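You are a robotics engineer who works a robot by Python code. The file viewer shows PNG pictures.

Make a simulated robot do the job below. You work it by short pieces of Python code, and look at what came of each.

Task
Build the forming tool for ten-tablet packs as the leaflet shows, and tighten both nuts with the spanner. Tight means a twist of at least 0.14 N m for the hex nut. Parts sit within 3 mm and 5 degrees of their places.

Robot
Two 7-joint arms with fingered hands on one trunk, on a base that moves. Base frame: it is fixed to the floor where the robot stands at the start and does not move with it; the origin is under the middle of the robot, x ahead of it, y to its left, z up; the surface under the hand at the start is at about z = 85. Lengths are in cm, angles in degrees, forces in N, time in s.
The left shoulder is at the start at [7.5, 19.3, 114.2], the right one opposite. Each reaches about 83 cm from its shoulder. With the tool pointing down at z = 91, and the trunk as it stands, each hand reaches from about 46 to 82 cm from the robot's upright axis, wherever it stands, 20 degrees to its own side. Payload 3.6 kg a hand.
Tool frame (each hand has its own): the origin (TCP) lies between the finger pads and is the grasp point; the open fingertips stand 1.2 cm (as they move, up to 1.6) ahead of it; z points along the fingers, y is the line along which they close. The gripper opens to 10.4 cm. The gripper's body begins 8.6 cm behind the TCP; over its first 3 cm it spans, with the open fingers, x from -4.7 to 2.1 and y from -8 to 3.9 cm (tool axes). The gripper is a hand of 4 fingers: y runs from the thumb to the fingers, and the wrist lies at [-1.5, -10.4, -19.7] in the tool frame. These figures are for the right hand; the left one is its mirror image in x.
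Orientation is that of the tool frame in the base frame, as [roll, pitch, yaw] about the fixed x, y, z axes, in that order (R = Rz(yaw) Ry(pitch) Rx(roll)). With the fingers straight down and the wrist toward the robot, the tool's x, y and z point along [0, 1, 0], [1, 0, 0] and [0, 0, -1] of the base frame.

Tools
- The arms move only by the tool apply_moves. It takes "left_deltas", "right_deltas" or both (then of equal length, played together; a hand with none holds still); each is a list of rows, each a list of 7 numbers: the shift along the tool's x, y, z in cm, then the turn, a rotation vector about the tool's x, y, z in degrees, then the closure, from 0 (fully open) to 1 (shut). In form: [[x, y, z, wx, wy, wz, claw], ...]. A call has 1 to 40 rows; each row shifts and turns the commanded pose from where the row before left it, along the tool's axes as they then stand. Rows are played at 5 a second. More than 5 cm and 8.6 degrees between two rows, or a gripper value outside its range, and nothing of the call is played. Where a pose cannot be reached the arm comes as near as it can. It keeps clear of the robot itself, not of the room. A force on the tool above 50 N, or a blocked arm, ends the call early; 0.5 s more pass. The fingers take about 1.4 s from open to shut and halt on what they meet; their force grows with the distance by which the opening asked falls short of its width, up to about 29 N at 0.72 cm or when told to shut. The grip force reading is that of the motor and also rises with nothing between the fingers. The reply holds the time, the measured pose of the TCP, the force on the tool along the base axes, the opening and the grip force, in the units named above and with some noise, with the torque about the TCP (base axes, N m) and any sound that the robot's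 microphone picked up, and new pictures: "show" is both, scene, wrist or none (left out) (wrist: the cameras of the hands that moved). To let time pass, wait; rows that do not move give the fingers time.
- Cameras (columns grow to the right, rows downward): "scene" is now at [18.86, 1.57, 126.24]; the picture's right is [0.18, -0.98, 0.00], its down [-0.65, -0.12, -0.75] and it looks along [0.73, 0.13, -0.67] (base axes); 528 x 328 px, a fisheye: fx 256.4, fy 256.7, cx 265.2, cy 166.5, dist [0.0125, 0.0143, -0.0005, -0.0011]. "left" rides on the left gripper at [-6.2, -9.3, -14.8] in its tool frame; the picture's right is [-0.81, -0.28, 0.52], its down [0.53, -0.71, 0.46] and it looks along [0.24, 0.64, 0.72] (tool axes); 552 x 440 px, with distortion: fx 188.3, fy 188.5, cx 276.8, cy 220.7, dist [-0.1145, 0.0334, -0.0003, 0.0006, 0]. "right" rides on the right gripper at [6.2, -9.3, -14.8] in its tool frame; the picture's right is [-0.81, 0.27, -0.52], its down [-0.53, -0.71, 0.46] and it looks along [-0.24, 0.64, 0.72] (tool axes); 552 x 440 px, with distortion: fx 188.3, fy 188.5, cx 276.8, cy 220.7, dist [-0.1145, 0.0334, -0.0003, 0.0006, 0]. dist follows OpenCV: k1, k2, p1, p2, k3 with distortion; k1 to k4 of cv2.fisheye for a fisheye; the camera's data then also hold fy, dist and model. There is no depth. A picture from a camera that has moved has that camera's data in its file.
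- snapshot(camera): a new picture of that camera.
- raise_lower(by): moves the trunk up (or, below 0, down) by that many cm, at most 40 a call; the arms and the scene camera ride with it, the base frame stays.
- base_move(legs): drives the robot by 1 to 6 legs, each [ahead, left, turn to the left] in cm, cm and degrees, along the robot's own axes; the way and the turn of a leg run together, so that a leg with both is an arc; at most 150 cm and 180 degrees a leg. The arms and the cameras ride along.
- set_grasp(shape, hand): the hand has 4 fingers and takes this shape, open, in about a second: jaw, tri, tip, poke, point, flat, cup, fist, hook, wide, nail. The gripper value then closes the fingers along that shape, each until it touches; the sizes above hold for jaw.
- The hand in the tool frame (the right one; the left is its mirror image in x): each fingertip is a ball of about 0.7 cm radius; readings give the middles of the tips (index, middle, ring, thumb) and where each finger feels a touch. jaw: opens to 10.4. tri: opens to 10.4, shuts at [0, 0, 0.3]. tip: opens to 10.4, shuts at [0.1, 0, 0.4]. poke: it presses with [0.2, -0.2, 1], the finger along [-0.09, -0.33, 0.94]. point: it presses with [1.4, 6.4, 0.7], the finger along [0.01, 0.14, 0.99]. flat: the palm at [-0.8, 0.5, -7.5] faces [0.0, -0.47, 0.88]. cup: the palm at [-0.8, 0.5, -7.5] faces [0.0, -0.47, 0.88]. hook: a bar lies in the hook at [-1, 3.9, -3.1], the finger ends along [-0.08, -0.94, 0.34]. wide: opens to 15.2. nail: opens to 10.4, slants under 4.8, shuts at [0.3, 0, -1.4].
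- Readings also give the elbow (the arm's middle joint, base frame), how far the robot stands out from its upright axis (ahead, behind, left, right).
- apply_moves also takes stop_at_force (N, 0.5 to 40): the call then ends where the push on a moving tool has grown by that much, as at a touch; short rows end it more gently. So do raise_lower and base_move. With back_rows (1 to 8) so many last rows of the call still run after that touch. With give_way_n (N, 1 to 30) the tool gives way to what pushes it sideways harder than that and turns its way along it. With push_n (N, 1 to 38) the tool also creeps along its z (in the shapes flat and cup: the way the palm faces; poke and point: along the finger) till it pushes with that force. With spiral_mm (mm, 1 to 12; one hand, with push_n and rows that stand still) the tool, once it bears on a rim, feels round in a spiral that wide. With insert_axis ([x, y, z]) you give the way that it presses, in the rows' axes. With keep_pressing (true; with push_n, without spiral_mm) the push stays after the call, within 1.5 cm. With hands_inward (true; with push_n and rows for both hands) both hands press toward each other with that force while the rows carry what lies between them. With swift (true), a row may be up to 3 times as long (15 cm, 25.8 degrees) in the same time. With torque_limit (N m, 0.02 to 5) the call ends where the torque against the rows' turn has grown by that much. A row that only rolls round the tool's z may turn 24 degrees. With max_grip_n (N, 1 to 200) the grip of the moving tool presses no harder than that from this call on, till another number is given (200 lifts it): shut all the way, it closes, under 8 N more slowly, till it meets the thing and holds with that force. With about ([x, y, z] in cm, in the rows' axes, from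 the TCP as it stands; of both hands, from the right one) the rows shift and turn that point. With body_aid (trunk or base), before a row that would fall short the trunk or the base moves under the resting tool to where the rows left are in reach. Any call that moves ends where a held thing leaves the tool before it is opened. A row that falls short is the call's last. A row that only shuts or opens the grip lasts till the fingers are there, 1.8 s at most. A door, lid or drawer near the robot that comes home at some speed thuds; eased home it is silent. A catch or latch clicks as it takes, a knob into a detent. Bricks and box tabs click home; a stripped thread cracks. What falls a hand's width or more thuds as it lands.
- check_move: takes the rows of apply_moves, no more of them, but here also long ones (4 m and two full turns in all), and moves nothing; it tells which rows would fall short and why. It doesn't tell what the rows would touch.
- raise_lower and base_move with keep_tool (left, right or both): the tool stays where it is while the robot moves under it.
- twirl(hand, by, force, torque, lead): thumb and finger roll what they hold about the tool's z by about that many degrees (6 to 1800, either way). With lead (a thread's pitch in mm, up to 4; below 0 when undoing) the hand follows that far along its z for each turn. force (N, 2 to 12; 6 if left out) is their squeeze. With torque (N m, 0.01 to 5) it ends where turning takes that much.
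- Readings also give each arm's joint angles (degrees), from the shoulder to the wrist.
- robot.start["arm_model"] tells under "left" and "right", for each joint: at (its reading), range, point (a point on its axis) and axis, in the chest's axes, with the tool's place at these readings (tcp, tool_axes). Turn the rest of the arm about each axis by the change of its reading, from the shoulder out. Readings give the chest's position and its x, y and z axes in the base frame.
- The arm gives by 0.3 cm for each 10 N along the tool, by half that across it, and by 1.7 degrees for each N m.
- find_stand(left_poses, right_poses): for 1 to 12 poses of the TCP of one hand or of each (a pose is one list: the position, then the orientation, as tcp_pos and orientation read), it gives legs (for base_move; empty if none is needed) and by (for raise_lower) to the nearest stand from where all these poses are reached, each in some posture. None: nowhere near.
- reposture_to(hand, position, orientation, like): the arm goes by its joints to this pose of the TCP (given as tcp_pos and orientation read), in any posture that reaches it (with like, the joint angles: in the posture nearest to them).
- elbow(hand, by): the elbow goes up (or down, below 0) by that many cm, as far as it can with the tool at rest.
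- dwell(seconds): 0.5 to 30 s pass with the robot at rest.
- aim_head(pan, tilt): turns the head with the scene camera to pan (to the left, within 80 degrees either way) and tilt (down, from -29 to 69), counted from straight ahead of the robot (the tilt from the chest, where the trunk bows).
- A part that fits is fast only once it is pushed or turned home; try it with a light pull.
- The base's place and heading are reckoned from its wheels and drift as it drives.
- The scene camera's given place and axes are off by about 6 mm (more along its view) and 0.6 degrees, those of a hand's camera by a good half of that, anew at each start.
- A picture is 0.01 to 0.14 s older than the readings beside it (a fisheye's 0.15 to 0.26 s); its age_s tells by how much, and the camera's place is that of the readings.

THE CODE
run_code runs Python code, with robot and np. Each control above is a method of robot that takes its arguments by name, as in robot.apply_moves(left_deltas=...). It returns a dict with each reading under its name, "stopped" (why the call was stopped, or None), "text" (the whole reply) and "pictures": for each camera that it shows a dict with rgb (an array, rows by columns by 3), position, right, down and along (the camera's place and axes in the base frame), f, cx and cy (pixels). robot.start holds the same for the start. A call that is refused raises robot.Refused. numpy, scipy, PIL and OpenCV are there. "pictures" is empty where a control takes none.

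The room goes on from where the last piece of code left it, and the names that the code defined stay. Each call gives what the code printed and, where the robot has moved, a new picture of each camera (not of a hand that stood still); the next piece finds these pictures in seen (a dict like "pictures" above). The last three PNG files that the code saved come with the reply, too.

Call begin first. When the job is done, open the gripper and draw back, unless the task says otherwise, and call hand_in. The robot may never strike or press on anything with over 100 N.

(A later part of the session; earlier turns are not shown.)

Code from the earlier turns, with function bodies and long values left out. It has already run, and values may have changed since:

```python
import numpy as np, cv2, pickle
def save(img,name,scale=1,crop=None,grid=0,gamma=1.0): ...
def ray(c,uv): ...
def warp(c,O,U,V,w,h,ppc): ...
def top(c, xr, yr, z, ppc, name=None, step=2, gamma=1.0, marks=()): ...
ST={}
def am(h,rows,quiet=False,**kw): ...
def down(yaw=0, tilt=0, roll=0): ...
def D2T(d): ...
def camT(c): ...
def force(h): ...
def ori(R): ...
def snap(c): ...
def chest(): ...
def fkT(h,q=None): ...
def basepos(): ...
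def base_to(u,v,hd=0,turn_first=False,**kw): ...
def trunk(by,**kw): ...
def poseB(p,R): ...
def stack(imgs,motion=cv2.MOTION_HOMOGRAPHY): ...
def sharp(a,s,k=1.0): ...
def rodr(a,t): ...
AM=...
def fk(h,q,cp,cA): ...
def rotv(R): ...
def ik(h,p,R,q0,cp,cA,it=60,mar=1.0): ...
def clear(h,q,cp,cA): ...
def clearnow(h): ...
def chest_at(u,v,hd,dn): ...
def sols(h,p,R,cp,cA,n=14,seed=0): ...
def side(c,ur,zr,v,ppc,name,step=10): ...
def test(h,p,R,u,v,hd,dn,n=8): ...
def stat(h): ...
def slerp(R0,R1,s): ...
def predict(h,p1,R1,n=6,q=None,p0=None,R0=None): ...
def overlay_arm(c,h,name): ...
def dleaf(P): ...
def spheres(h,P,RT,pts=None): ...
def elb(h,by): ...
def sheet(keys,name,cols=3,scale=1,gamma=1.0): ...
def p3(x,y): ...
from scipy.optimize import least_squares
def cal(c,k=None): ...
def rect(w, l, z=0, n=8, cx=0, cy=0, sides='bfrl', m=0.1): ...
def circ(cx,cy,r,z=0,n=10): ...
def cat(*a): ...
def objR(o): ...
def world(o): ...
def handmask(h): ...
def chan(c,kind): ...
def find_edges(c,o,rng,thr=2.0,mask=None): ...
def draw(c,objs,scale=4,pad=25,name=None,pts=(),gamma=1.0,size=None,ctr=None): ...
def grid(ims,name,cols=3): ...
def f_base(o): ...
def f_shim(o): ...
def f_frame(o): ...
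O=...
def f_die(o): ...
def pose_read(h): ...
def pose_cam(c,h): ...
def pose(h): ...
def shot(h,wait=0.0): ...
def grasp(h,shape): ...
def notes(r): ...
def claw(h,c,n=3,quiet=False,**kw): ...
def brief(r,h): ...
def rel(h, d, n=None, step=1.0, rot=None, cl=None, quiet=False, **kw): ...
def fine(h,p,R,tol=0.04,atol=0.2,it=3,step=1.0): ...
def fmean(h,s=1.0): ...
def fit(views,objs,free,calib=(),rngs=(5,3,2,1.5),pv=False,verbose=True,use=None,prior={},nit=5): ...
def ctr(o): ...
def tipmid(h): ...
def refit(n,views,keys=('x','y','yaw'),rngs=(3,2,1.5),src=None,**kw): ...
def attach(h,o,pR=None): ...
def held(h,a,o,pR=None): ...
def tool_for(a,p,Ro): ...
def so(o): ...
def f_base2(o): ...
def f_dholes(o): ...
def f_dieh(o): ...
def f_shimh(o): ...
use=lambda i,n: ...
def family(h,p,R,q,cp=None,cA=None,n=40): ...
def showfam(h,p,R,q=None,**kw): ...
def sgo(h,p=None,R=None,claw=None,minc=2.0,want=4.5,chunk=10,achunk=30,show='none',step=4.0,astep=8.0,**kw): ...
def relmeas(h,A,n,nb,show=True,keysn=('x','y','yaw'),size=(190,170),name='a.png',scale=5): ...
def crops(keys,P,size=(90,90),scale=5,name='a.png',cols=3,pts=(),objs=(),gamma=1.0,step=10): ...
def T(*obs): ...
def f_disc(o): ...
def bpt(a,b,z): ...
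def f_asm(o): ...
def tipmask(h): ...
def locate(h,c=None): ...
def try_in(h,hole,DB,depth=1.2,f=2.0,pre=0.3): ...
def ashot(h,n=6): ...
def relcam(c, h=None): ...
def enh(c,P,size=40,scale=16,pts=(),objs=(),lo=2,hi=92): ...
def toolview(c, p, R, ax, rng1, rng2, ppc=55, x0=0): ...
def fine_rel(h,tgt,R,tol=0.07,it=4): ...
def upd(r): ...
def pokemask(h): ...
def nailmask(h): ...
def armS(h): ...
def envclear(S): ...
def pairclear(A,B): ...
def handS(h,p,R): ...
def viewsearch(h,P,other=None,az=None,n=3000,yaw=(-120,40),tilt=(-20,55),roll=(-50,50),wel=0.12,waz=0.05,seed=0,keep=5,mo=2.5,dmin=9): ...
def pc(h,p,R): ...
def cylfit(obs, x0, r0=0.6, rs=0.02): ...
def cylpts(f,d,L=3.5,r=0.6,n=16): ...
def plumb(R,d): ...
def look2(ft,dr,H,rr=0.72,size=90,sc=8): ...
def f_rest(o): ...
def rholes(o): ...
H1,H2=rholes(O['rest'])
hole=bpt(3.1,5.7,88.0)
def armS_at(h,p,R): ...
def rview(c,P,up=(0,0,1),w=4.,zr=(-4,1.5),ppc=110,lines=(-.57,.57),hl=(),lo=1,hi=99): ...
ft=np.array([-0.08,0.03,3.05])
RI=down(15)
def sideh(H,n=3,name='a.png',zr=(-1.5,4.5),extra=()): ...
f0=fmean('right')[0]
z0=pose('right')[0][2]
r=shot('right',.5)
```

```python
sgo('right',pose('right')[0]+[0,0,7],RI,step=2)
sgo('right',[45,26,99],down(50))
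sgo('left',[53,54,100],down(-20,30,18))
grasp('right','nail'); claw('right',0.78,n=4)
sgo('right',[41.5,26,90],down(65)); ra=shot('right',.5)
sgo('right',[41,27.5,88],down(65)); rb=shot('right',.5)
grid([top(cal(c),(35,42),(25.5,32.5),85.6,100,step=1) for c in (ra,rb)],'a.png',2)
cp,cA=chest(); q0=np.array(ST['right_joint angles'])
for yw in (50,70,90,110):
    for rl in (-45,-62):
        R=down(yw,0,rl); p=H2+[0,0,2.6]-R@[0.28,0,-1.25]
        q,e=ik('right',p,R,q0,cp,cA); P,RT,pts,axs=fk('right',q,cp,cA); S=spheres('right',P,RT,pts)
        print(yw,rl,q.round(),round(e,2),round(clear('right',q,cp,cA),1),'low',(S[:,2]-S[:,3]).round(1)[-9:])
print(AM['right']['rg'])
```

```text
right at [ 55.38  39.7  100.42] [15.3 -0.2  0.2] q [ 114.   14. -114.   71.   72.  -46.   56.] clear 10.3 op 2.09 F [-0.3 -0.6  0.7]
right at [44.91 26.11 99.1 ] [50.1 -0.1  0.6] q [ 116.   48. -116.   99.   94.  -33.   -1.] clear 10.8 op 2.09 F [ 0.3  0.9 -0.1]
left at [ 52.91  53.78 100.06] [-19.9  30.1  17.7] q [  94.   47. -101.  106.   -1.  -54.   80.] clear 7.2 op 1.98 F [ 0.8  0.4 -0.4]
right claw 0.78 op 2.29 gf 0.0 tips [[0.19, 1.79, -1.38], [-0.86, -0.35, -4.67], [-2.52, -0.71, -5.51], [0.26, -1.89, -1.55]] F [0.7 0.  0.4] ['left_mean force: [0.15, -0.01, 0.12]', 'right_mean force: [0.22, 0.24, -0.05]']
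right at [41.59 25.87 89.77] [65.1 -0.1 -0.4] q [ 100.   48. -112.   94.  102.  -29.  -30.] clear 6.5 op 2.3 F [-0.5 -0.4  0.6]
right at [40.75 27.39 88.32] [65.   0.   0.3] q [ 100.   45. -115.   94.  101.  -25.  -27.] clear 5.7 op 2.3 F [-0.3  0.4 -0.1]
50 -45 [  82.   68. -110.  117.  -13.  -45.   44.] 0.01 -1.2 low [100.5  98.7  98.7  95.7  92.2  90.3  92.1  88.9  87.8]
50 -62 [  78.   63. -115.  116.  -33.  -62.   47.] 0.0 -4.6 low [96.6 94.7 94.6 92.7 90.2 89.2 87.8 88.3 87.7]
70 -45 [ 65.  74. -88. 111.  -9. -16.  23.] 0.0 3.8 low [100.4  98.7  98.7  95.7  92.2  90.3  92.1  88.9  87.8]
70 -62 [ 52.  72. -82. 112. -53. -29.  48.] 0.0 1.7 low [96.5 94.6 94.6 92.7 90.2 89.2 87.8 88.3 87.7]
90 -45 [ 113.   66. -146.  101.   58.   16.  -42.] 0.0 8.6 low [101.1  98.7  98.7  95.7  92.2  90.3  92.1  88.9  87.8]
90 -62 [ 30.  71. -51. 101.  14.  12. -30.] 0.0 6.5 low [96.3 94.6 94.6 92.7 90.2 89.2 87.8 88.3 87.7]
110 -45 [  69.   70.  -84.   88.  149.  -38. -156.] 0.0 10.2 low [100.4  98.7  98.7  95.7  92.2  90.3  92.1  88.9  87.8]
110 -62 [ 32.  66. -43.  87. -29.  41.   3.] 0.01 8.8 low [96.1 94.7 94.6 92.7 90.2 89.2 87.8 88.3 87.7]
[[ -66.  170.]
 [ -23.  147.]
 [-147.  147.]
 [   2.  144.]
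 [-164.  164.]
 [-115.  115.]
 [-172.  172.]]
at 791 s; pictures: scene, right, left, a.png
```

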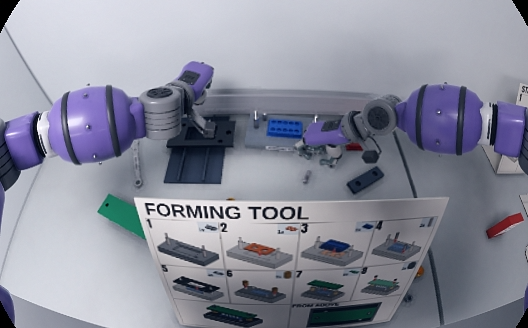

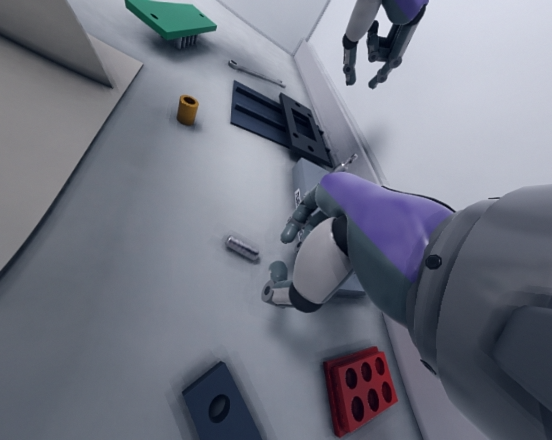

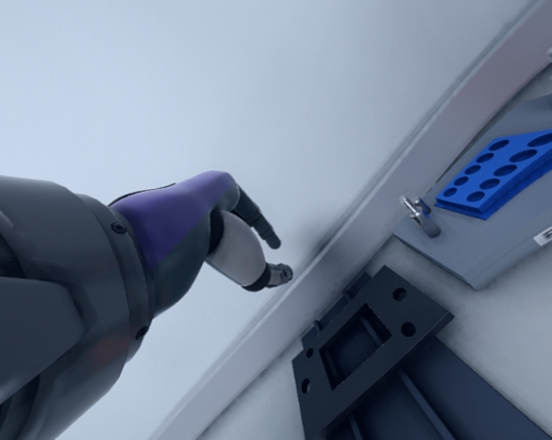

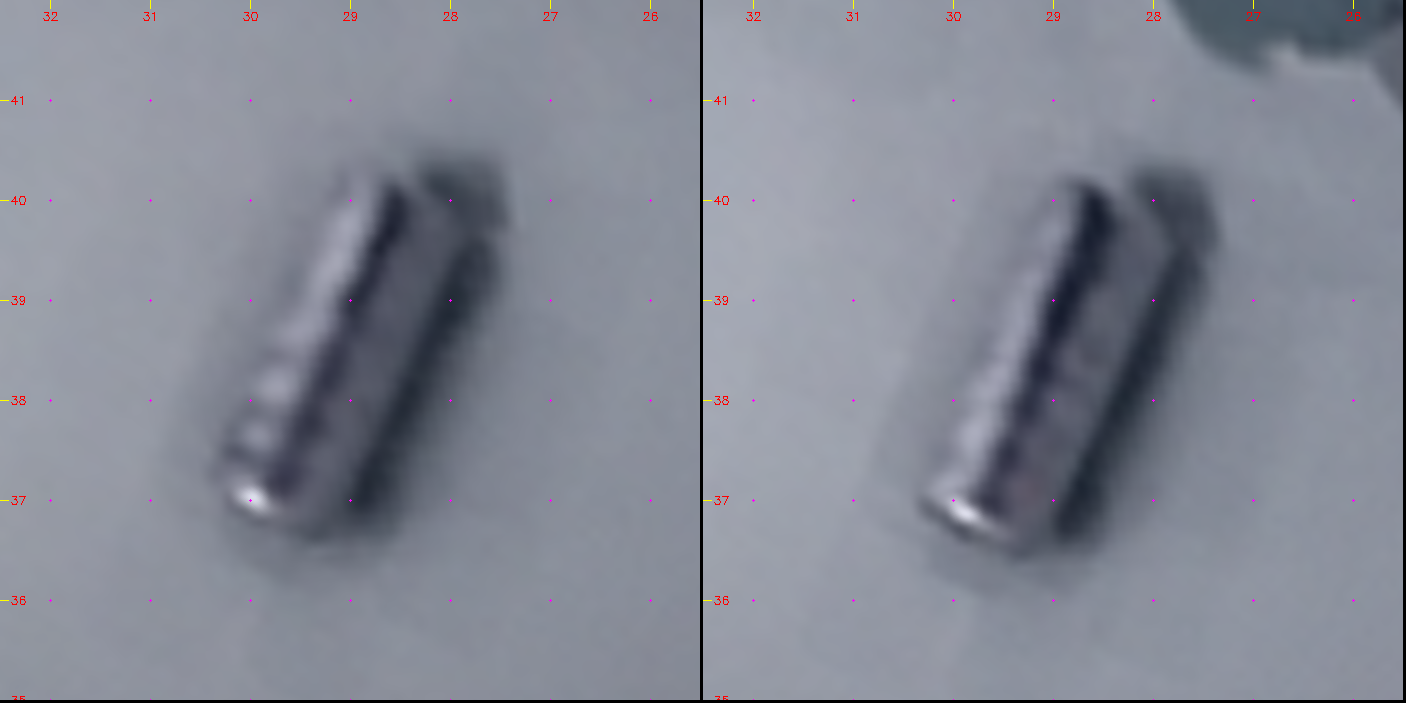

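```python
NP=np.array([0.26,0,-1.25])
def simpath(h,wps,q=None,n=8):
    p0,R0=pose(h); cp,cA=chest(); q=np.array(ST[h+'_joint angles']) if q is None else np.array(q)
    for p1,R1 in wps:
        cm=99; em=0; m6=999
        for s in np.linspace(0,1,n+1)[1:]:
            q,e=ik(h,p0+s*(np.asarray(p1,float)-p0),slerp(R0,R1,s),q,cp,cA); cm=min(cm,clear(h,q,cp,cA)); em=max(em,e); m6=min(m6,abs(q[5]))
        print('  ',np.round(p1,1),ori(R1).round(),'q',q.round(),'clr %.1f err %.2f min|q6| %.0f'%(cm,em,m6),'el',fk(h,q,cp,cA)[2][3].round())
        p0,R0=np.asarray(p1,float),R1
    return q
for yw in (72,80,90,100):
    R=down(yw,0,-58); p=H2+[0,0,4.5]-R@NP
    print(yw); wps=[([42,14,91],down(70)),([42,11,91],down(yw,0,-30)),(p,R),(p-[0,0,2.5],R)]
    q=simpath('right',wps)
    showfam('right',p-[0,0,2.5],R,q)
```

```text
72
   [42 14 91] [70. -0.  0.] q [  96.   59. -103.   84.  122.  -44.  -64.] clr 6.0 err 0.00 min|q6| 27 el [ 15.  -6. 122.]
   [42 11 91] [ 72.  -0. -30.] q [  97.   71. -112.  104.   80.  -14.  -47.] clr 7.3 err 0.03 min|q6| 14 el [  9.  -9. 123.]
   [40.1 11.  90.5] [ 72.  -0. -58.] q [ 31.  72. -53. 114. -30. -18.  24.] clr 2.7 err 0.02 min|q6| 13 el [  2. -10. 116.]
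   [40.1 11.  88. ] [ 72.  -0. -58.] q [ 27.  69. -50. 110. -35. -16.  26.] clr 2.7 err 0.01 min|q6| 16 el [  1.  -9. 114.]
[40.1 11.  88. ] [ 72.  -0. -58.] [(112, 2.7), (114, 2.7), (115, 2.7), (116, 2.7), (118, 2.7), (119, 2.7), (121, 2.7), (123, 2.7)] [ 100.   65. -141.  110.  -57.  -39.   71.]
80
   [42 14 91] [70. -0.  0.] q [  96.   59. -103.   84.  122.  -44.  -64.] clr 6.0 err 0.00 min|q6| 27 el [ 15.  -6. 122.]
   [42 11 91] [ 80.  -0. -30.] q [  91.   72. -103.  100.  108.  -20.  -81.] clr 9.3 err 0.00 min|q6| 20 el [  9.  -9. 123.]
   [40.1 11.1 90.5] [ 80.  -0. -58.] q [ 18.  69. -35. 111.  19.  -5. -30.] clr 4.8 err 0.03 min|q6| 5 el [ -0.  -9. 114.]
   [40.1 11.1 88. ] [ 80.  -0. -58.] q [ 19.  66. -37. 107.  17.  -2. -32.] clr 4.6 err 0.00 min|q6| 2 el [ -0.  -9. 113.]
[40.1 11.1 88. ] [ 80.  -0. -58.] [(112, 4.6), (112, 4.6), (113, 4.6), (113, 4.6), (113, 4.6), (113, 4.6), (114, 4.6), (115, 4.6), (116, 4.6), (118, 4.6), (119, 4.6), (121, 4.6), (122, 4.6)] [ 103.   66. -143.  107.  -74.  -33.   84.]
90
   [42 14 91] [70. -0.  0.] q [  96.   59. -103.   84.  122.  -44.  -64.] clr 6.0 err 0.00 min|q6| 27 el [ 15.  -6. 122.]
   [42 11 91] [ 90.  -0. -30.] q [  85.   70.  -95.   95.  124.  -30. -104.] clr 11.0 err 0.00 min|q6| 30 el [  9.  -9. 121.]
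   [40.1 11.3 90.5] [ 90.  -0. -58.] q [  29.   73.  -47.  105.  159.   -9. -170.] clr 7.0 err 0.03 min|q6| 9 el [  1. -10. 116.]
   [40.1 11.3 88. ] [ 90.  -0. -58.] q [  26.   69.  -44.  101.  156.  -11. -171.] clr 6.8 err 0.01 min|q6| 10 el [  1.  -9. 114.]
[40.1 11.3 88. ] [ 90.  -0. -58.] [(113, 6.8), (114, 6.8)] [  26.   69.  -44.  101.  156.  -11. -171.]
100
   [42 14 91] [70. -0.  0.] q [  96.   59. -103.   84.  122.  -44.  -64.] clr 6.0 err 0.00 min|q6| 27 el [ 15.  -6. 122.]
   [42 11 91] [100.  -0. -30.] q [  83.   68.  -91.   88.  131.  -41. -118.] clr 11.1 err 0.00 min|q6| 40 el [ 10.  -8. 121.]
   [40.1 11.6 90.5] [100.  -0. -58.] q [  53.   75.  -71.   99.  163.  -22. -171.] clr 9.0 err 1.23 min|q6| 22 el [  4. -10. 119.]
   [40.1 11.6 88. ] [100.  -0. -58.] q [  54.   73.  -73.   96.  163.  -22. -171.] clr 9.0 err 1.93 min|q6| 22 el [  5. -10. 118.]
[40.1 11.6 88. ] [100.  -0. -58.] [] None
at 791 s; pictures: none, as the robot has not moved
```

```python
RG=down(69.5); PG=np.array([39.30,28.70,0])-RG[:,0]*0.24
sgo('right',PG+[0,0,86.5],RG,step=1)
elb('right',3)
fine('right',PG+[0,0,86.0],RG,tol=0.08)
r0=shot('right',.5)
r_=rel('right',[0,0,-1.9],step=0.2,stop_at_force=2.5)
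r1=shot('right',.5); p,R=pose('right')
grid([top(cal(c),(35,42),(25.5,32.5),85.6,100,step=1,marks=[c['tcp'][0]+c['tcp'][1]@NP]) for c in (r0,r1)],'a.png',2)
```

```text
right at [39.57 28.69 86.47] [69.5 -0.1 -0.3] q [  97.   43. -114.   93.  101.  -25.  -32.] clear 4.8 op 2.3 F [ 0.6 -0.3 -0.2]
right q [ 105.   40. -126.   93.  112.  -18.  -37.] clear 5.5 el [ 22.2   1.3 124. ]
right fine [39.4  28.52 85.94] [69.5 -0.1 -0.2] err [-0.13 -0.1  -0.06] clr 5.2
t 798.2 right p [39.5  28.63 84.52] ytr [69.4 -0.  -0.2] F [-0.2 -0.5  1.6] T [ 0.03  0.02 -0.01] op 2.26 gf 0.0 clr 4.8 STOP: stopped in row 10 (right hand): the force on the tool changed by as much as was asked; the commanded pose now lies on the row's line, as far along as the tool got ['right_touch: [[0.63, 1.49, -0.74], -, -, -]', "stopped in row 10 (right hand): the force on the tool changed by as much as was asked; the commanded pose now lies on the row's line, as far along as the tool got"]
at 799 s; pictures: scene, right, a.png
```

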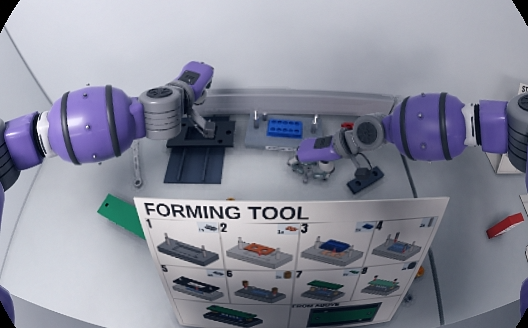

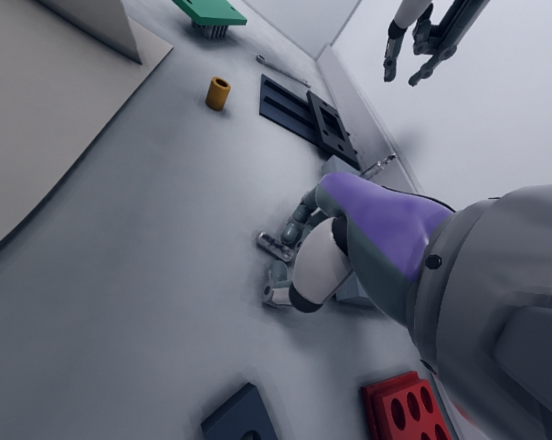

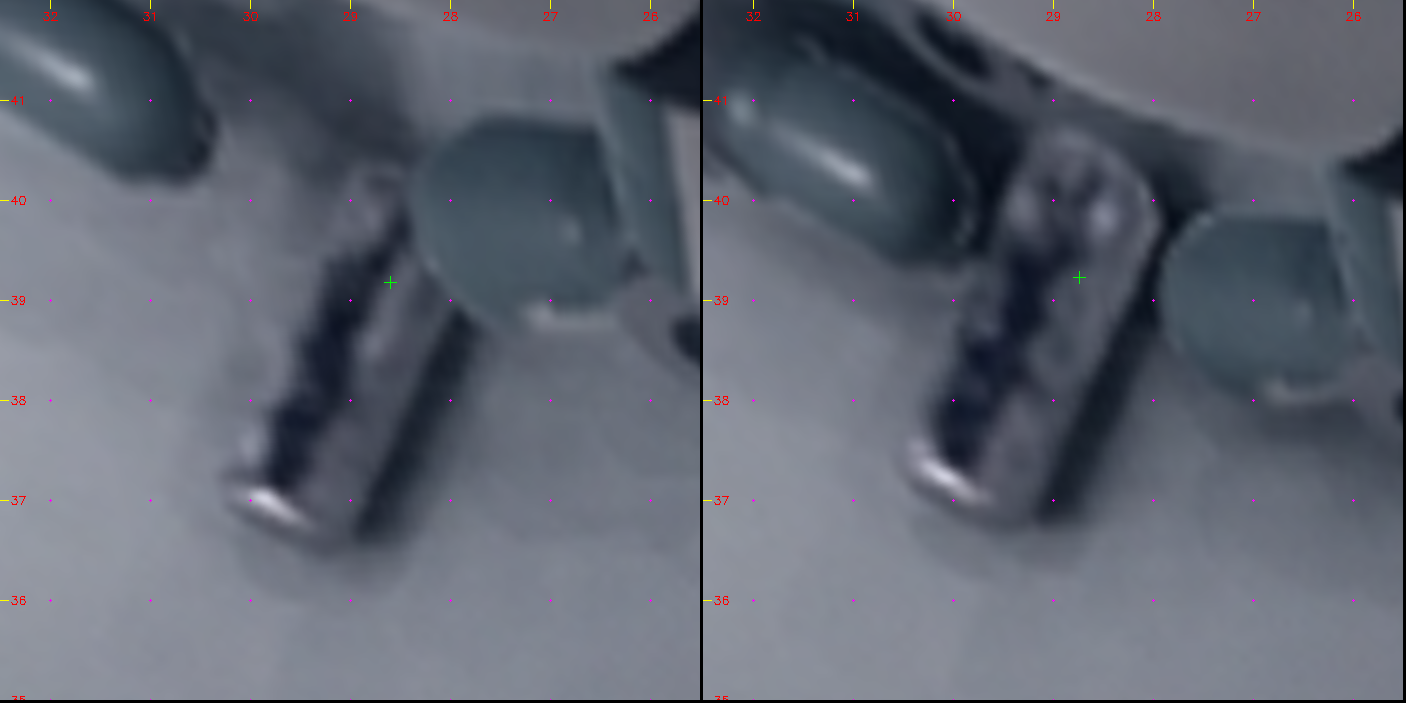

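```python
rel('right',np.array([0,0,0.25])-0.28*RG[:,0]+0.1*RG[:,1],n=2,quiet=True)
r_=am('right',[[0,0,0,0,0,0,0.78]]*5,push_n=3)
r_=am('right',[[0,0,0,0,0,0,1.0]]*7,push_n=3,max_grip_n=5); print(ST['right_fingertips'])
r_=rel('right',[0,0,2.4],step=0.6)
r1=shot('right',.5); p,R=pose('right'); print(ST['right_fingertips'])
def tview(c,z,w=7,ppc=110,marks=(),gamma=0.8):
    p,R=c['tcp']; img=warp(cal(c),p+R@[w/2,w/2,z],-R[:,0],-R[:,1],w,w,ppc); img=np.ascontiguousarray((255*(img/255.)**gamma).astype(np.uint8))
    for a in np.arange(-int(w/2),int(w/2)+1):
        cv2.putText(img,'%d'%a,(int((w/2-a)*ppc)-5,15),0,.45,(255,0,0),1); cv2.putText(img,'%d'%a,(3,int((w/2-a)*ppc)+4),0,.45,(255,0,0),1)
        for b in np.arange(-int(w/2),int(w/2)+1): cv2.circle(img,(int((w/2-a)*ppc),int((w/2-b)*ppc)),2,(255,0,255),-1)
    for m in marks: cv2.drawMarker(img,(int((w/2-m[0])*ppc),int((w/2-m[1])*ppc)),(0,255,0),cv2.MARKER_CROSS,14,1)
    return img
save(tview(r1,-1.25,w=8),'a.png')
```

```text
t 800.6 right p [39.73 28.71 84.34] ytr [69.5  0.  -0.2] F [-0.3 -1.2  3.7] T [0.04 0.01 0.01] op 2.29 gf 0.0 clr 4.8  ['left_mean force: [0.09, 0.12, 0.0]', 'right_mean force: [0.13, -0.1, 1.69]', 'right_touch: [[0.66, 1.36, -0.69], -, -, [0.17, -1.91, -0.66]]']
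t 802.5 right p [39.66 28.74 84.32] ytr [69.5  0.  -0.2] F [-0.1 -0.6  3.3] T [ 0.05 -0.02  0.  ] op 0.89 gf 5.1 clr 4.8  ['left_mean force: [0.09, 0.21, -0.06]', 'right_mean force: [0.4, 0.48, 2.99]', 'right_touch: [[0.55, 0.84, -1.17], -, -, [0.2, -0.68, -1.5]]']
[[0.41, 1.03, -1.54], [-0.89, -0.39, -5.48], [-2.5, -0.68, -6.33], [0.29, -1.38, -1.6]]
t 804.0 right p [39.71 28.54 86.5 ] ytr [69.5  0.  -0.3] F [ 0.3 -0.2  0.4] T [-0.03 -0.02  0.  ] op 0.8 gf 5.1 clr 5.5  ['right_touch: [[0.28, 0.55, -1.31], -, -, [0.23, -0.65, -1.5]]']
[[0.25, 1.03, -1.36], [-0.93, -0.31, -5.79], [-2.55, -0.46, -6.42], [0.16, -1.31, -1.66]]
at 805 s; pictures: scene, right, a.png
```

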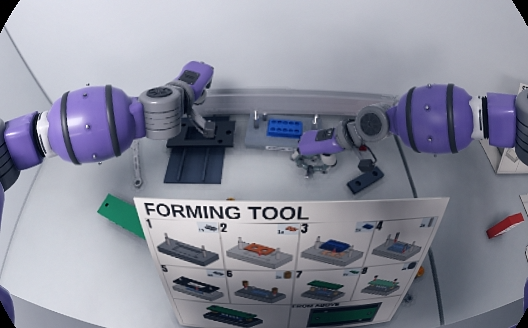

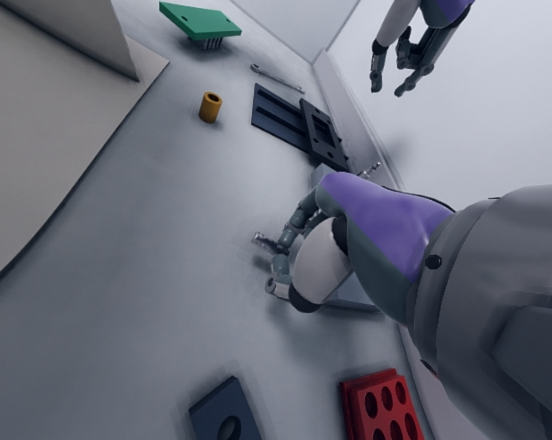

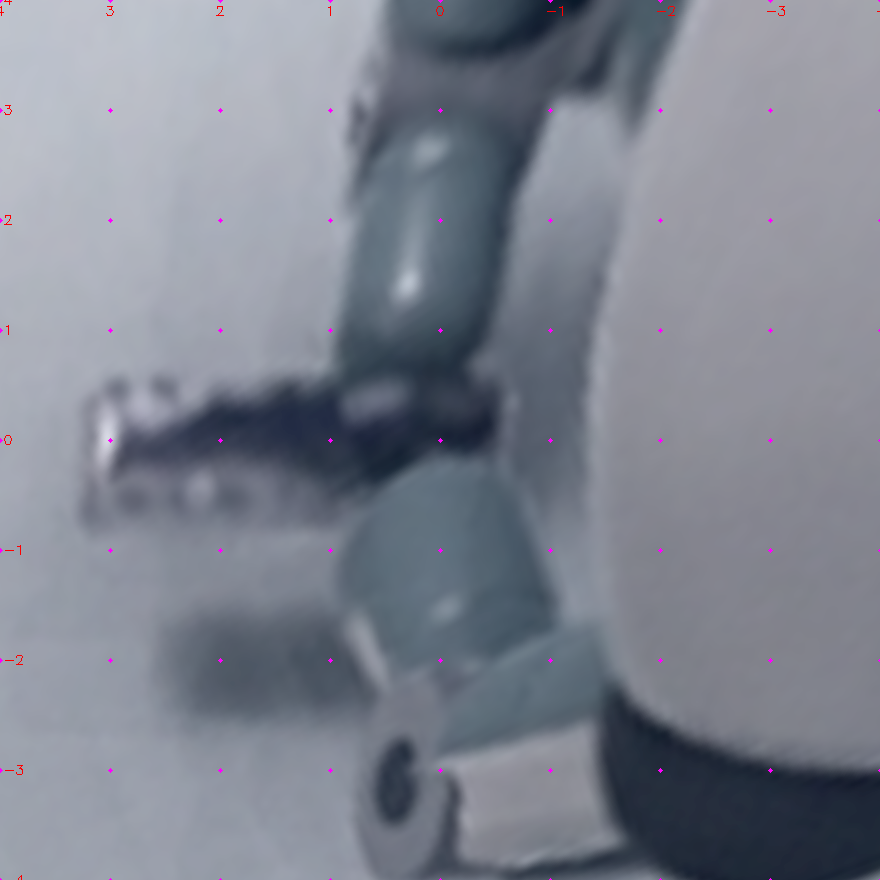

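```python
ft=np.array([3.12,-0.12,-1.25]); dr=np.array([1.,0,0])
sgo('right',[40,26,89.5],down(69.5),step=1.5)
sgo('right',[43,12,90.5],down(62),step=2,astep=5)
sgo('right',[43.5,10,91],down(60,0,-30),step=2,astep=4)
sgo('right',[43.5,10,91.5],down(66,0,-46),step=2,astep=4)
RR=down(73,0,-58)
sgo('right',H2+[2,-1,2.5]-RR@ft,RR,step=1,astep=3)
r=shot('right',.5); print(notes(robot.dwell(seconds=.5)))
o=refit('rest',[r]); p,R=pose('right')
draw(r,[o],scale=5,name='a.png',pts=[p+R@q for q in cylpts(ft,dr,L=3.6)],size=(260,190),gamma=.7);
```

```text
right at [40.04 25.96 89.58] [69.9 -0.1  0.3] q [ 106.   46. -122.   95.  114.  -26.  -41.] clear 6.7 op 0.8 F [ 0.4 -0.1 -0.2]
right at [43.08 12.16 90.72] [61.8 -0.3 -0.4] q [ 101.   59. -112.   83.  126.  -37.  -61.] clear 11.7 op 0.8 F [ 0.  -0.4  0.1]
right at [43.38 10.   90.83] [ 59.9   0.2 -30.1] q [  98.   70. -113.  106.   43.  -18.   -1.] clear 6.4 op 0.79 F [ 0.2 -0.3 -0.5]
right at [43.6   9.89 91.49] [ 66.2  -0.  -45.9] q [ 77.  73. -94. 110.   4. -19.  16.] clear 5.5 op 0.79 F [-0.1  0.2  0. ]
right at [43.57  9.79 90.95] [ 72.9  -0.1 -58. ] q [ 52.  73. -72. 108. -35. -14.  35.] clear 5.5 op 0.76 F [-0.   1.  -0.1]
['left_mean force: [-0.2, -0.11, 0.11]', 'right_mean force: [0.19, 0.08, -0.59]', 'right_touch: [[0.36, 0.35, -1.2], -, -, [0.26, -0.7, -1.45]]']
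n 62 med|res| 0.24 rest x=37.19(0.01) y=13.75(0.01) yaw=-61.15(0.24)
at 814 s; pictures: scene, right, a.png
```

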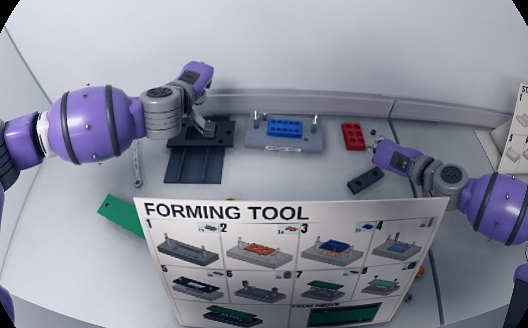

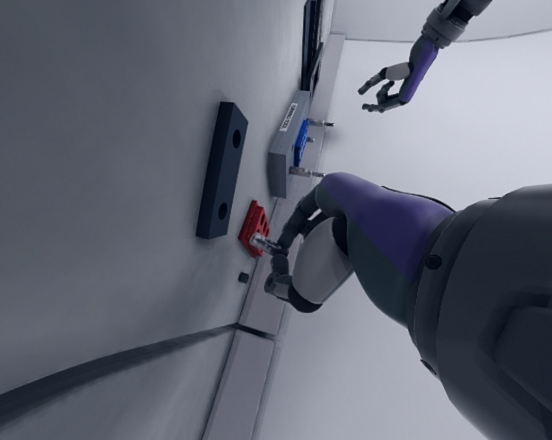

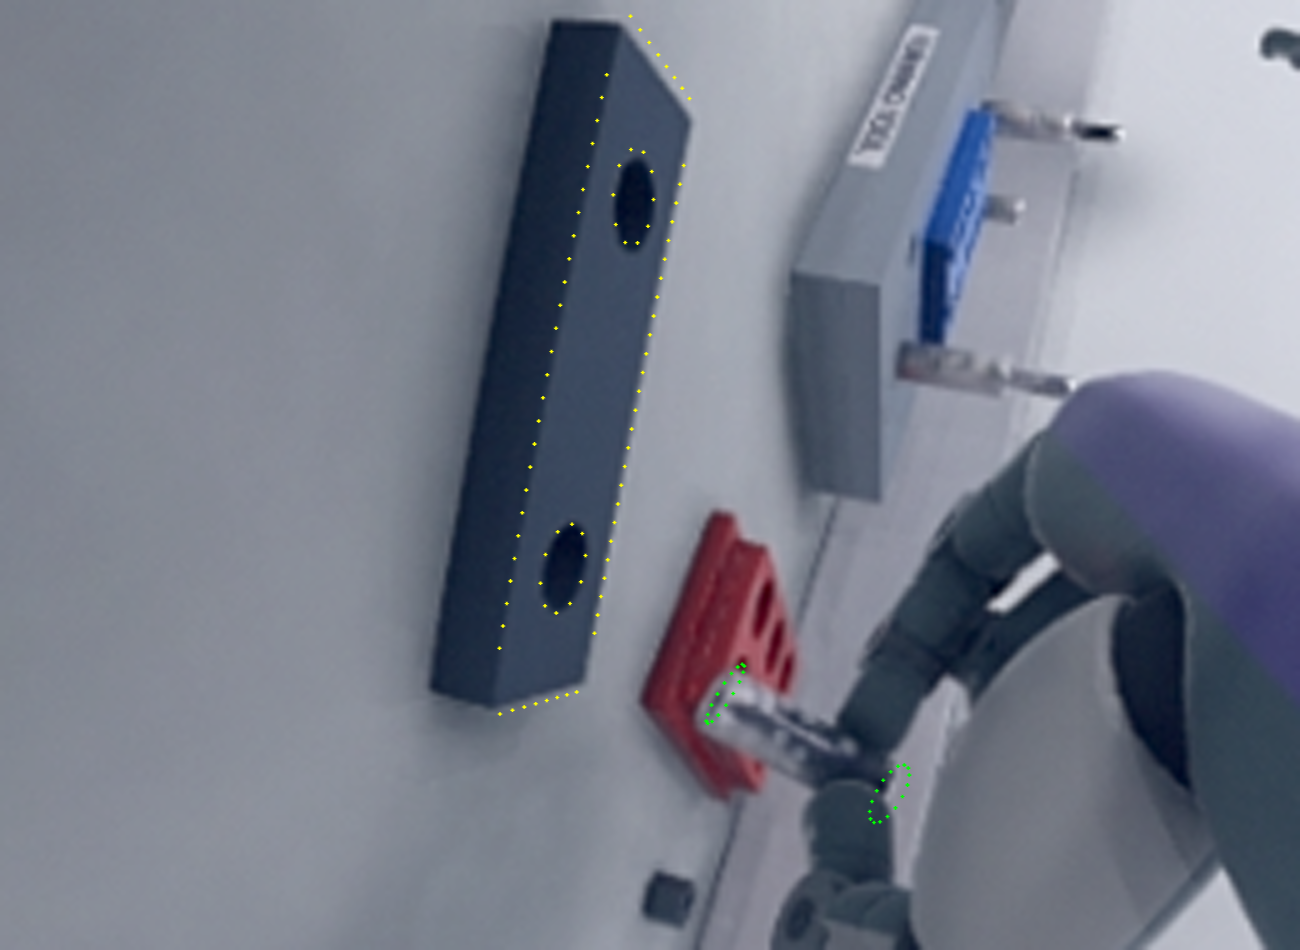

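```python
S=np.vstack([armS_at('right',H2+[0,0,z]-RR@ft,RR) for z in (0,3)])
vs=viewsearch('left',H2+[0,0,1.5],other=S,n=25000,keep=6,wel=0.15,az=-100,waz=0.1,yaw=(-120,-20),roll=(-20,50),mo=3)
```

```text
ik [ 44.  71. -67. 108. -43. -17.  40.] 0.0 3.7
ik [ 50.  75. -72. 113. -35. -18.  35.] 0.0 3.8
sc 26.9 p [52.2 12.6 96.7] o [-97.   2.  49.] L 18.5 el 47 az -87 clr 6.9 pair 3.9 [ 106.  -19. -132.   50.   24.   -6.   38.]
sc 26.9 p [51.6 13.2 94.9] o [-93.  18.  30.] L 19.6 el 43 az -92 clr 3.8 pair 4.6 [  99.  -15. -125.   39.    9.   13.   63.]
sc 27.8 p [50.7 12.  94.9] o [-92.   4.  38.] L 18.0 el 52 az -80 clr 4.8 pair 3.1 [ 101.  -19. -121.   45.   84.  -13.  -23.]
sc 28.5 p [52.2 16.7 93.1] o [-70.  21.   8.] L 21.2 el 44 az -93 clr 4.7 pair 5.5 [ 102.  -15. -138.   39.   35.   14.   74.]
at 814 s; pictures: none, as the robot has not moved
```

```python
print(pc('left',[50,22,97.5],down(-72,20,28)))
sgo('left',[50,40,102],down(-55,22,25))
sgo('left',[50,24,101],down(-72,20,28))
sgo('left',[50,21.5,97.5],down(-72,20,28),step=1.5,stop_at_force=4)
sgo('right',H2+[0,0,1.3]-RR@ft,RR,step=1,stop_at_force=3)
r=ashot('right',3); w=ashot('left',3); p,R=pose('right')
O['restr']=refit('rest',[r],keys=('x','y','z','yaw')); O['restw']=refit('rest',[w],keys=('x','y','yaw'))
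crops([r,w],p+R@[2.6,0,-1.25],size=(70,70),scale=12,cols=2,pts=[p+R@q for q in cylpts(ft,dr,L=3.6)],gamma=.7)
```

```text
(6.0, 3.1, 6.3, np.float64(0.0))
left at [ 50.03  40.1  102.  ] [-55.   22.3  25.1] q [ 106.   36. -109.  105.   12.  -35.   60.] clear 7.8 op 1.98 F [ 0.2 -0.  -0.7]
left at [ 49.79  24.27 100.96] [-71.8  19.8  27.9] q [ 108.   11. -113.   86.   18.  -25.   55.] clear 8.9 op 1.98 F [-0.1 -0.1 -0.2]
left at [50.28 21.35 97.36] [-72.2  19.9  27.9] q [ 101.    6. -111.   78.   15.  -23.   54.] clear 5.7 op 1.98 F [ 0.1 -0.2 -0.5]
right at [41.49 10.7  89.75] [ 72.9   0.1 -58. ] q [  96.   70. -129.  110.  -56.  -30.   66.] clear 3.8 op 0.76 F [0.4 0.3 0.3]
n 62 med|res| 0.05 rest x=37.57(0.03) y=14.06(0.02) z=86.23(0.01) yaw=-61.59(0.26)
n 76 med|res| 0.51 rest x=37.53(0.01) y=14.29(0.01) yaw=-61.47(0.11)
at 824 s; pictures: scene, right, left, a.png
```

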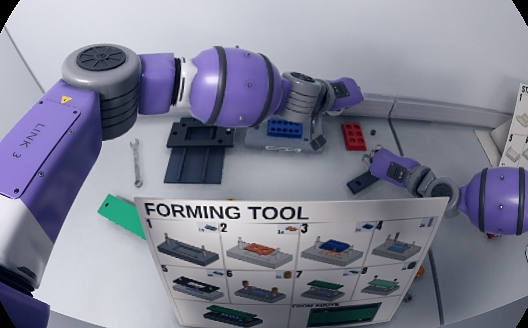

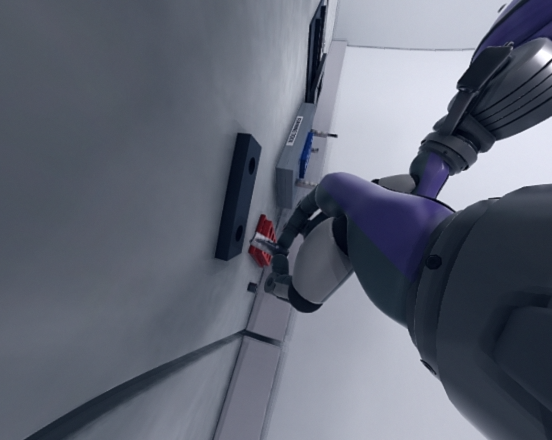

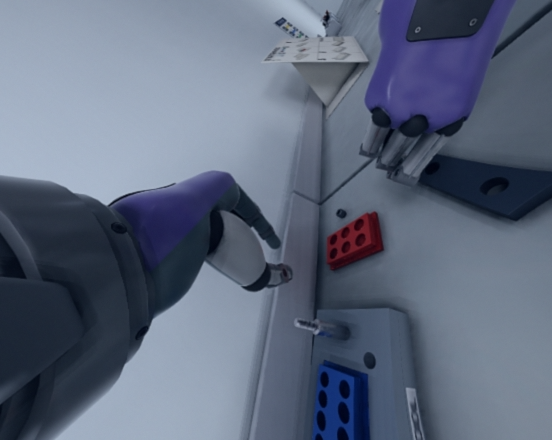

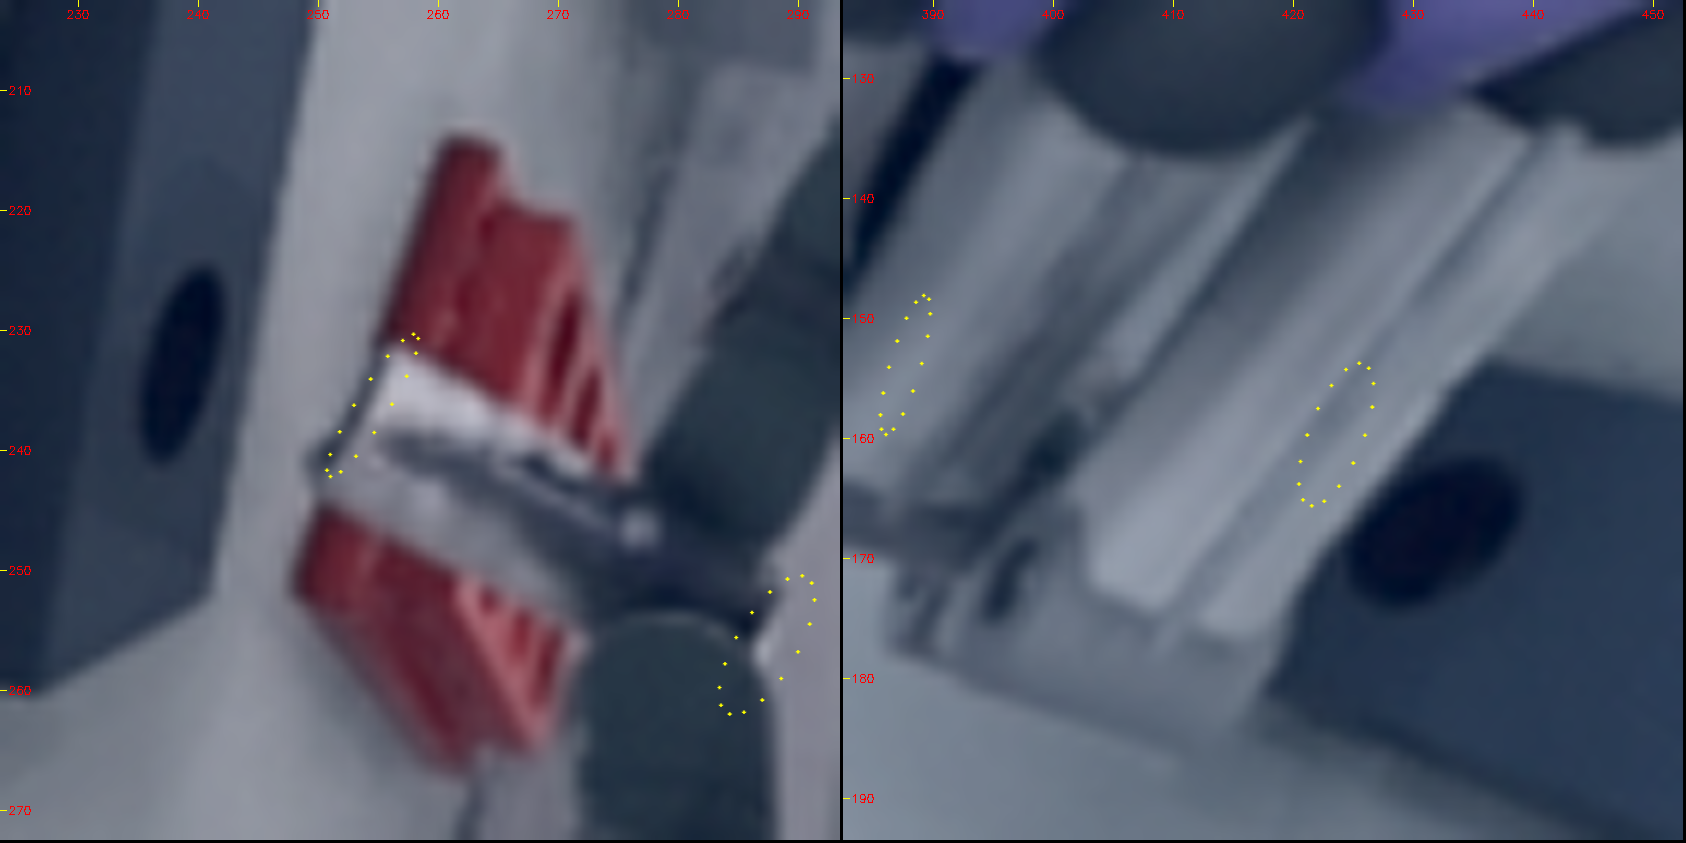

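```python
def pinchfit(c,side,end,N0,D0,d0):
    p,R=c['tcp']; cc=cal(c); o=R.T@(cc['position']-p)
    def un(x):
        d=np.array([np.cos(x[0])*np.cos(x[1]),np.sin(x[1]),np.sin(x[0])*np.cos(x[1])]); N=N0+[0,x[3],x[4]]; return N,d,N+d*x[2]
    def res(x):
        N,d,f=un(x); out=[]
        for uv in side:
            r=R.T@ray(cc,uv); n=np.cross(r,d); n/=np.linalg.norm(n); out.append((abs((f-o)@n)-0.6)/0.03)
        for uv in end:
            r=R.T@ray(cc,uv); t=((f-o)@d)/(r@d); out.append((np.linalg.norm(o+t*r-f)-0.5)*abs(r@d)/0.03)
        return np.r_[out,(x[2]-D0)/0.06,x[3]/0.08,x[4]/0.1]
    s=least_squares(res,[d0,0,D0,0,0]); N,d,f=un(s.x); sd=np.sqrt(np.diag(np.linalg.inv(s.jac.T@s.jac)))
    print('pivot %.1f(%.1f) swing %.1f(%.1f) D %.2f'%(np.degrees(s.x[0]),np.degrees(sd[0]),np.degrees(s.x[1]),np.degrees(sd[1]),s.x[2]),'N',N,'foot',f,s.fun.round(1)); return f,d
for d0 in (0,0.2): f_,d_=pinchfit(r,[(257,231.5),(275,242),(250.5,244),(271,255)],[(252.3,237)],np.array([0.26,-0.12,-1.3]),2.86,d0)
a=tview(r1,-1.25,w=8,ppc=100); b=tview(r,-1.25,w=8,ppc=100); grid([a,b],'a.png',2)
```

```text
pivot 0.1(8.9) swing -2.5(5.8) D 2.90 N [ 0.26 -0.16 -1.24] foot [ 3.15 -0.29 -1.23] [ 0.3 -0.4  0.2 -0.   0.3  0.6 -0.5  0.6]
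pivot 0.1(8.9) swing -2.5(5.8) D 2.90 N [ 0.26 -0.16 -1.24] foot [ 3.15 -0.29 -1.23] [ 0.3 -0.4  0.2 -0.   0.3  0.6 -0.5  0.6]
at 824 s; pictures: a.png
```

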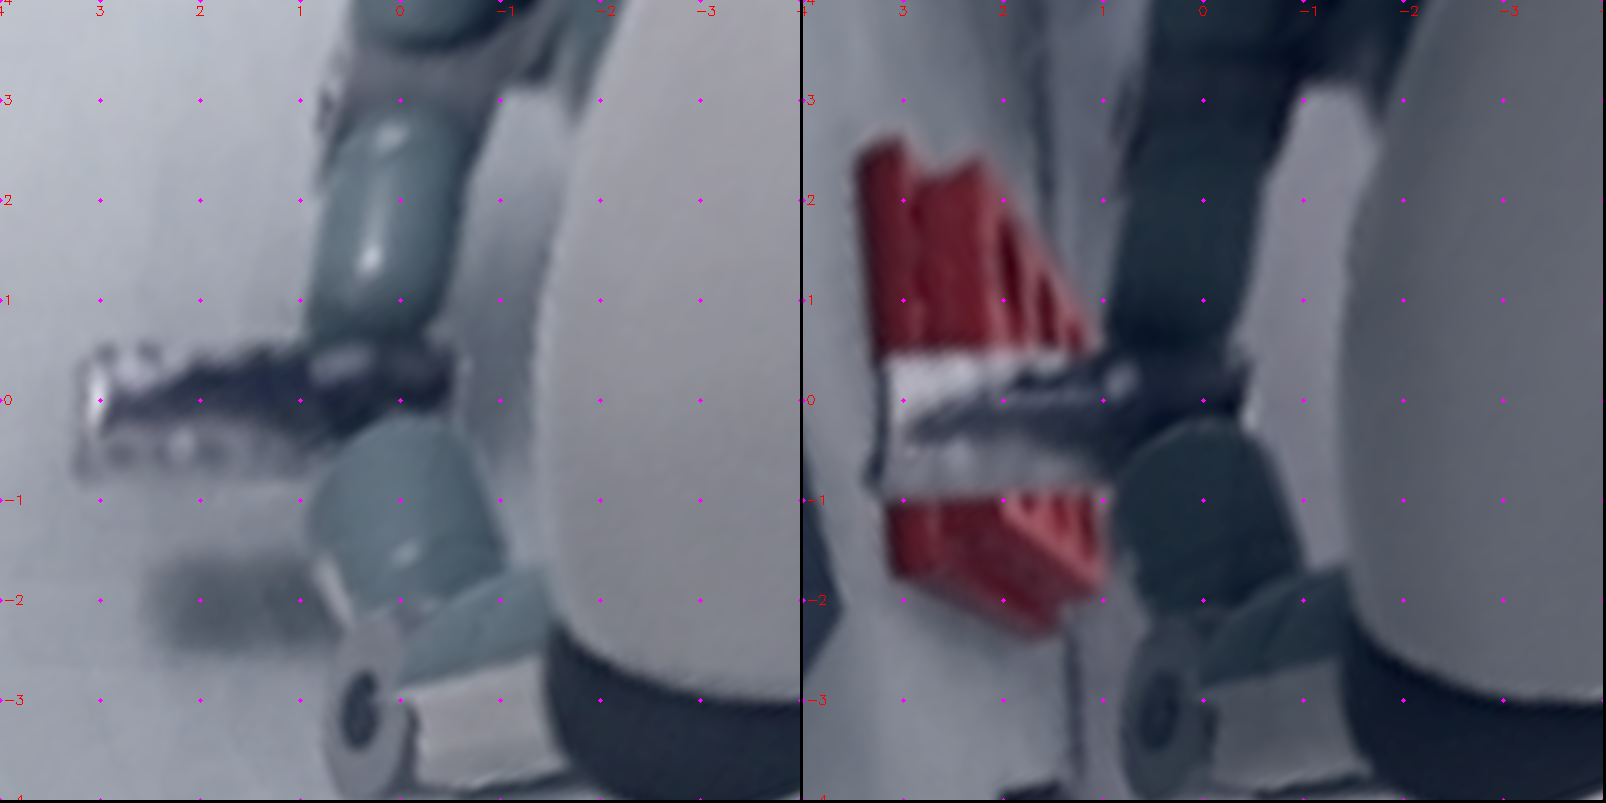

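```python
ft=np.array([3.15,-0.22,-1.13]); dr=ft-np.array([0.26,-0.14,-1.28]); dr/=np.linalg.norm(dr)
sh=RR[:,0].copy(); sh[2]=0; sh/=np.linalg.norm(sh)
def restrel():
    r=ashot('right',3); o=refit('rest',[r],keys=('x','y','z','yaw'),src=O['restr'],prior={('rest','yaw'):(-61.5,0.3)}); p,R=pose('right'); H=rholes(o)[1]
    def f(q): e=p+R@q-H; return np.array([e@sh,e@R[:,1],e[2]]).round(2)
    print('foot (s,y,z) rel hole',f(ft),'pinch',f(np.array([0.26,-0.14,-1.28]))); return r,o,H
r,o,H=restrel(); p,R=pose('right')
d=H+0.05*sh+[0,0,0.6]-(p+R@ft); rel('right',d,step=0.3,stop_at_force=3,quiet=True)
r,o,H=restrel(); p,R=pose('right'); ra=r
d=H+0.08*sh+[0,0,-0.25]-(p+R@ft); print(d); rel('right',d,step=0.12,stop_at_force=2.5)
r,o,H=restrel(); p,R=pose('right')
crops([ra,r],p+R@[2.6,0,-1.25],size=(70,70),scale=12,cols=2,pts=[p+R@q for q in cylpts(ft,dr,L=3.6)],gamma=.7)
```

```text
n 62 med|res| 0.05 rest x=37.57(0.03) y=14.06(0.02) z=86.23(0.01) yaw=-61.55(0.19)
foot (s,y,z) rel hole [ 0.04 -0.17  1.45] pinch [-1.37 -0.09  3.98]
n 61 med|res| 0.08 rest x=37.70(0.03) y=13.93(0.02) z=86.29(0.01) yaw=-61.59(0.22)
foot (s,y,z) rel hole [ 0.02 -0.05  0.54] pinch [-1.39  0.03  3.07]
[-0.05  0.07 -0.79]
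t 826.5 right p [41.51 10.86 88.03] ytr [ 72.9   0.1 -58. ] F [-0.3 -0.2 -1.4] T [-0.05  0.02 -0.03] op 0.76 gf 5.3 clr 3.5  ['right_touch: [[0.39, 0.36, -1.4], -, -, [0.33, -0.68, -1.41]]']
n 56 med|res| 0.09 rest x=37.61(0.03) y=13.97(0.02) z=86.16(0.01) yaw=-61.51(0.24)
foot (s,y,z) rel hole [ 0.12  0.05 -0.21] pinch [-1.28  0.13  2.32]
at 827 s; pictures: scene, right, a.png
```

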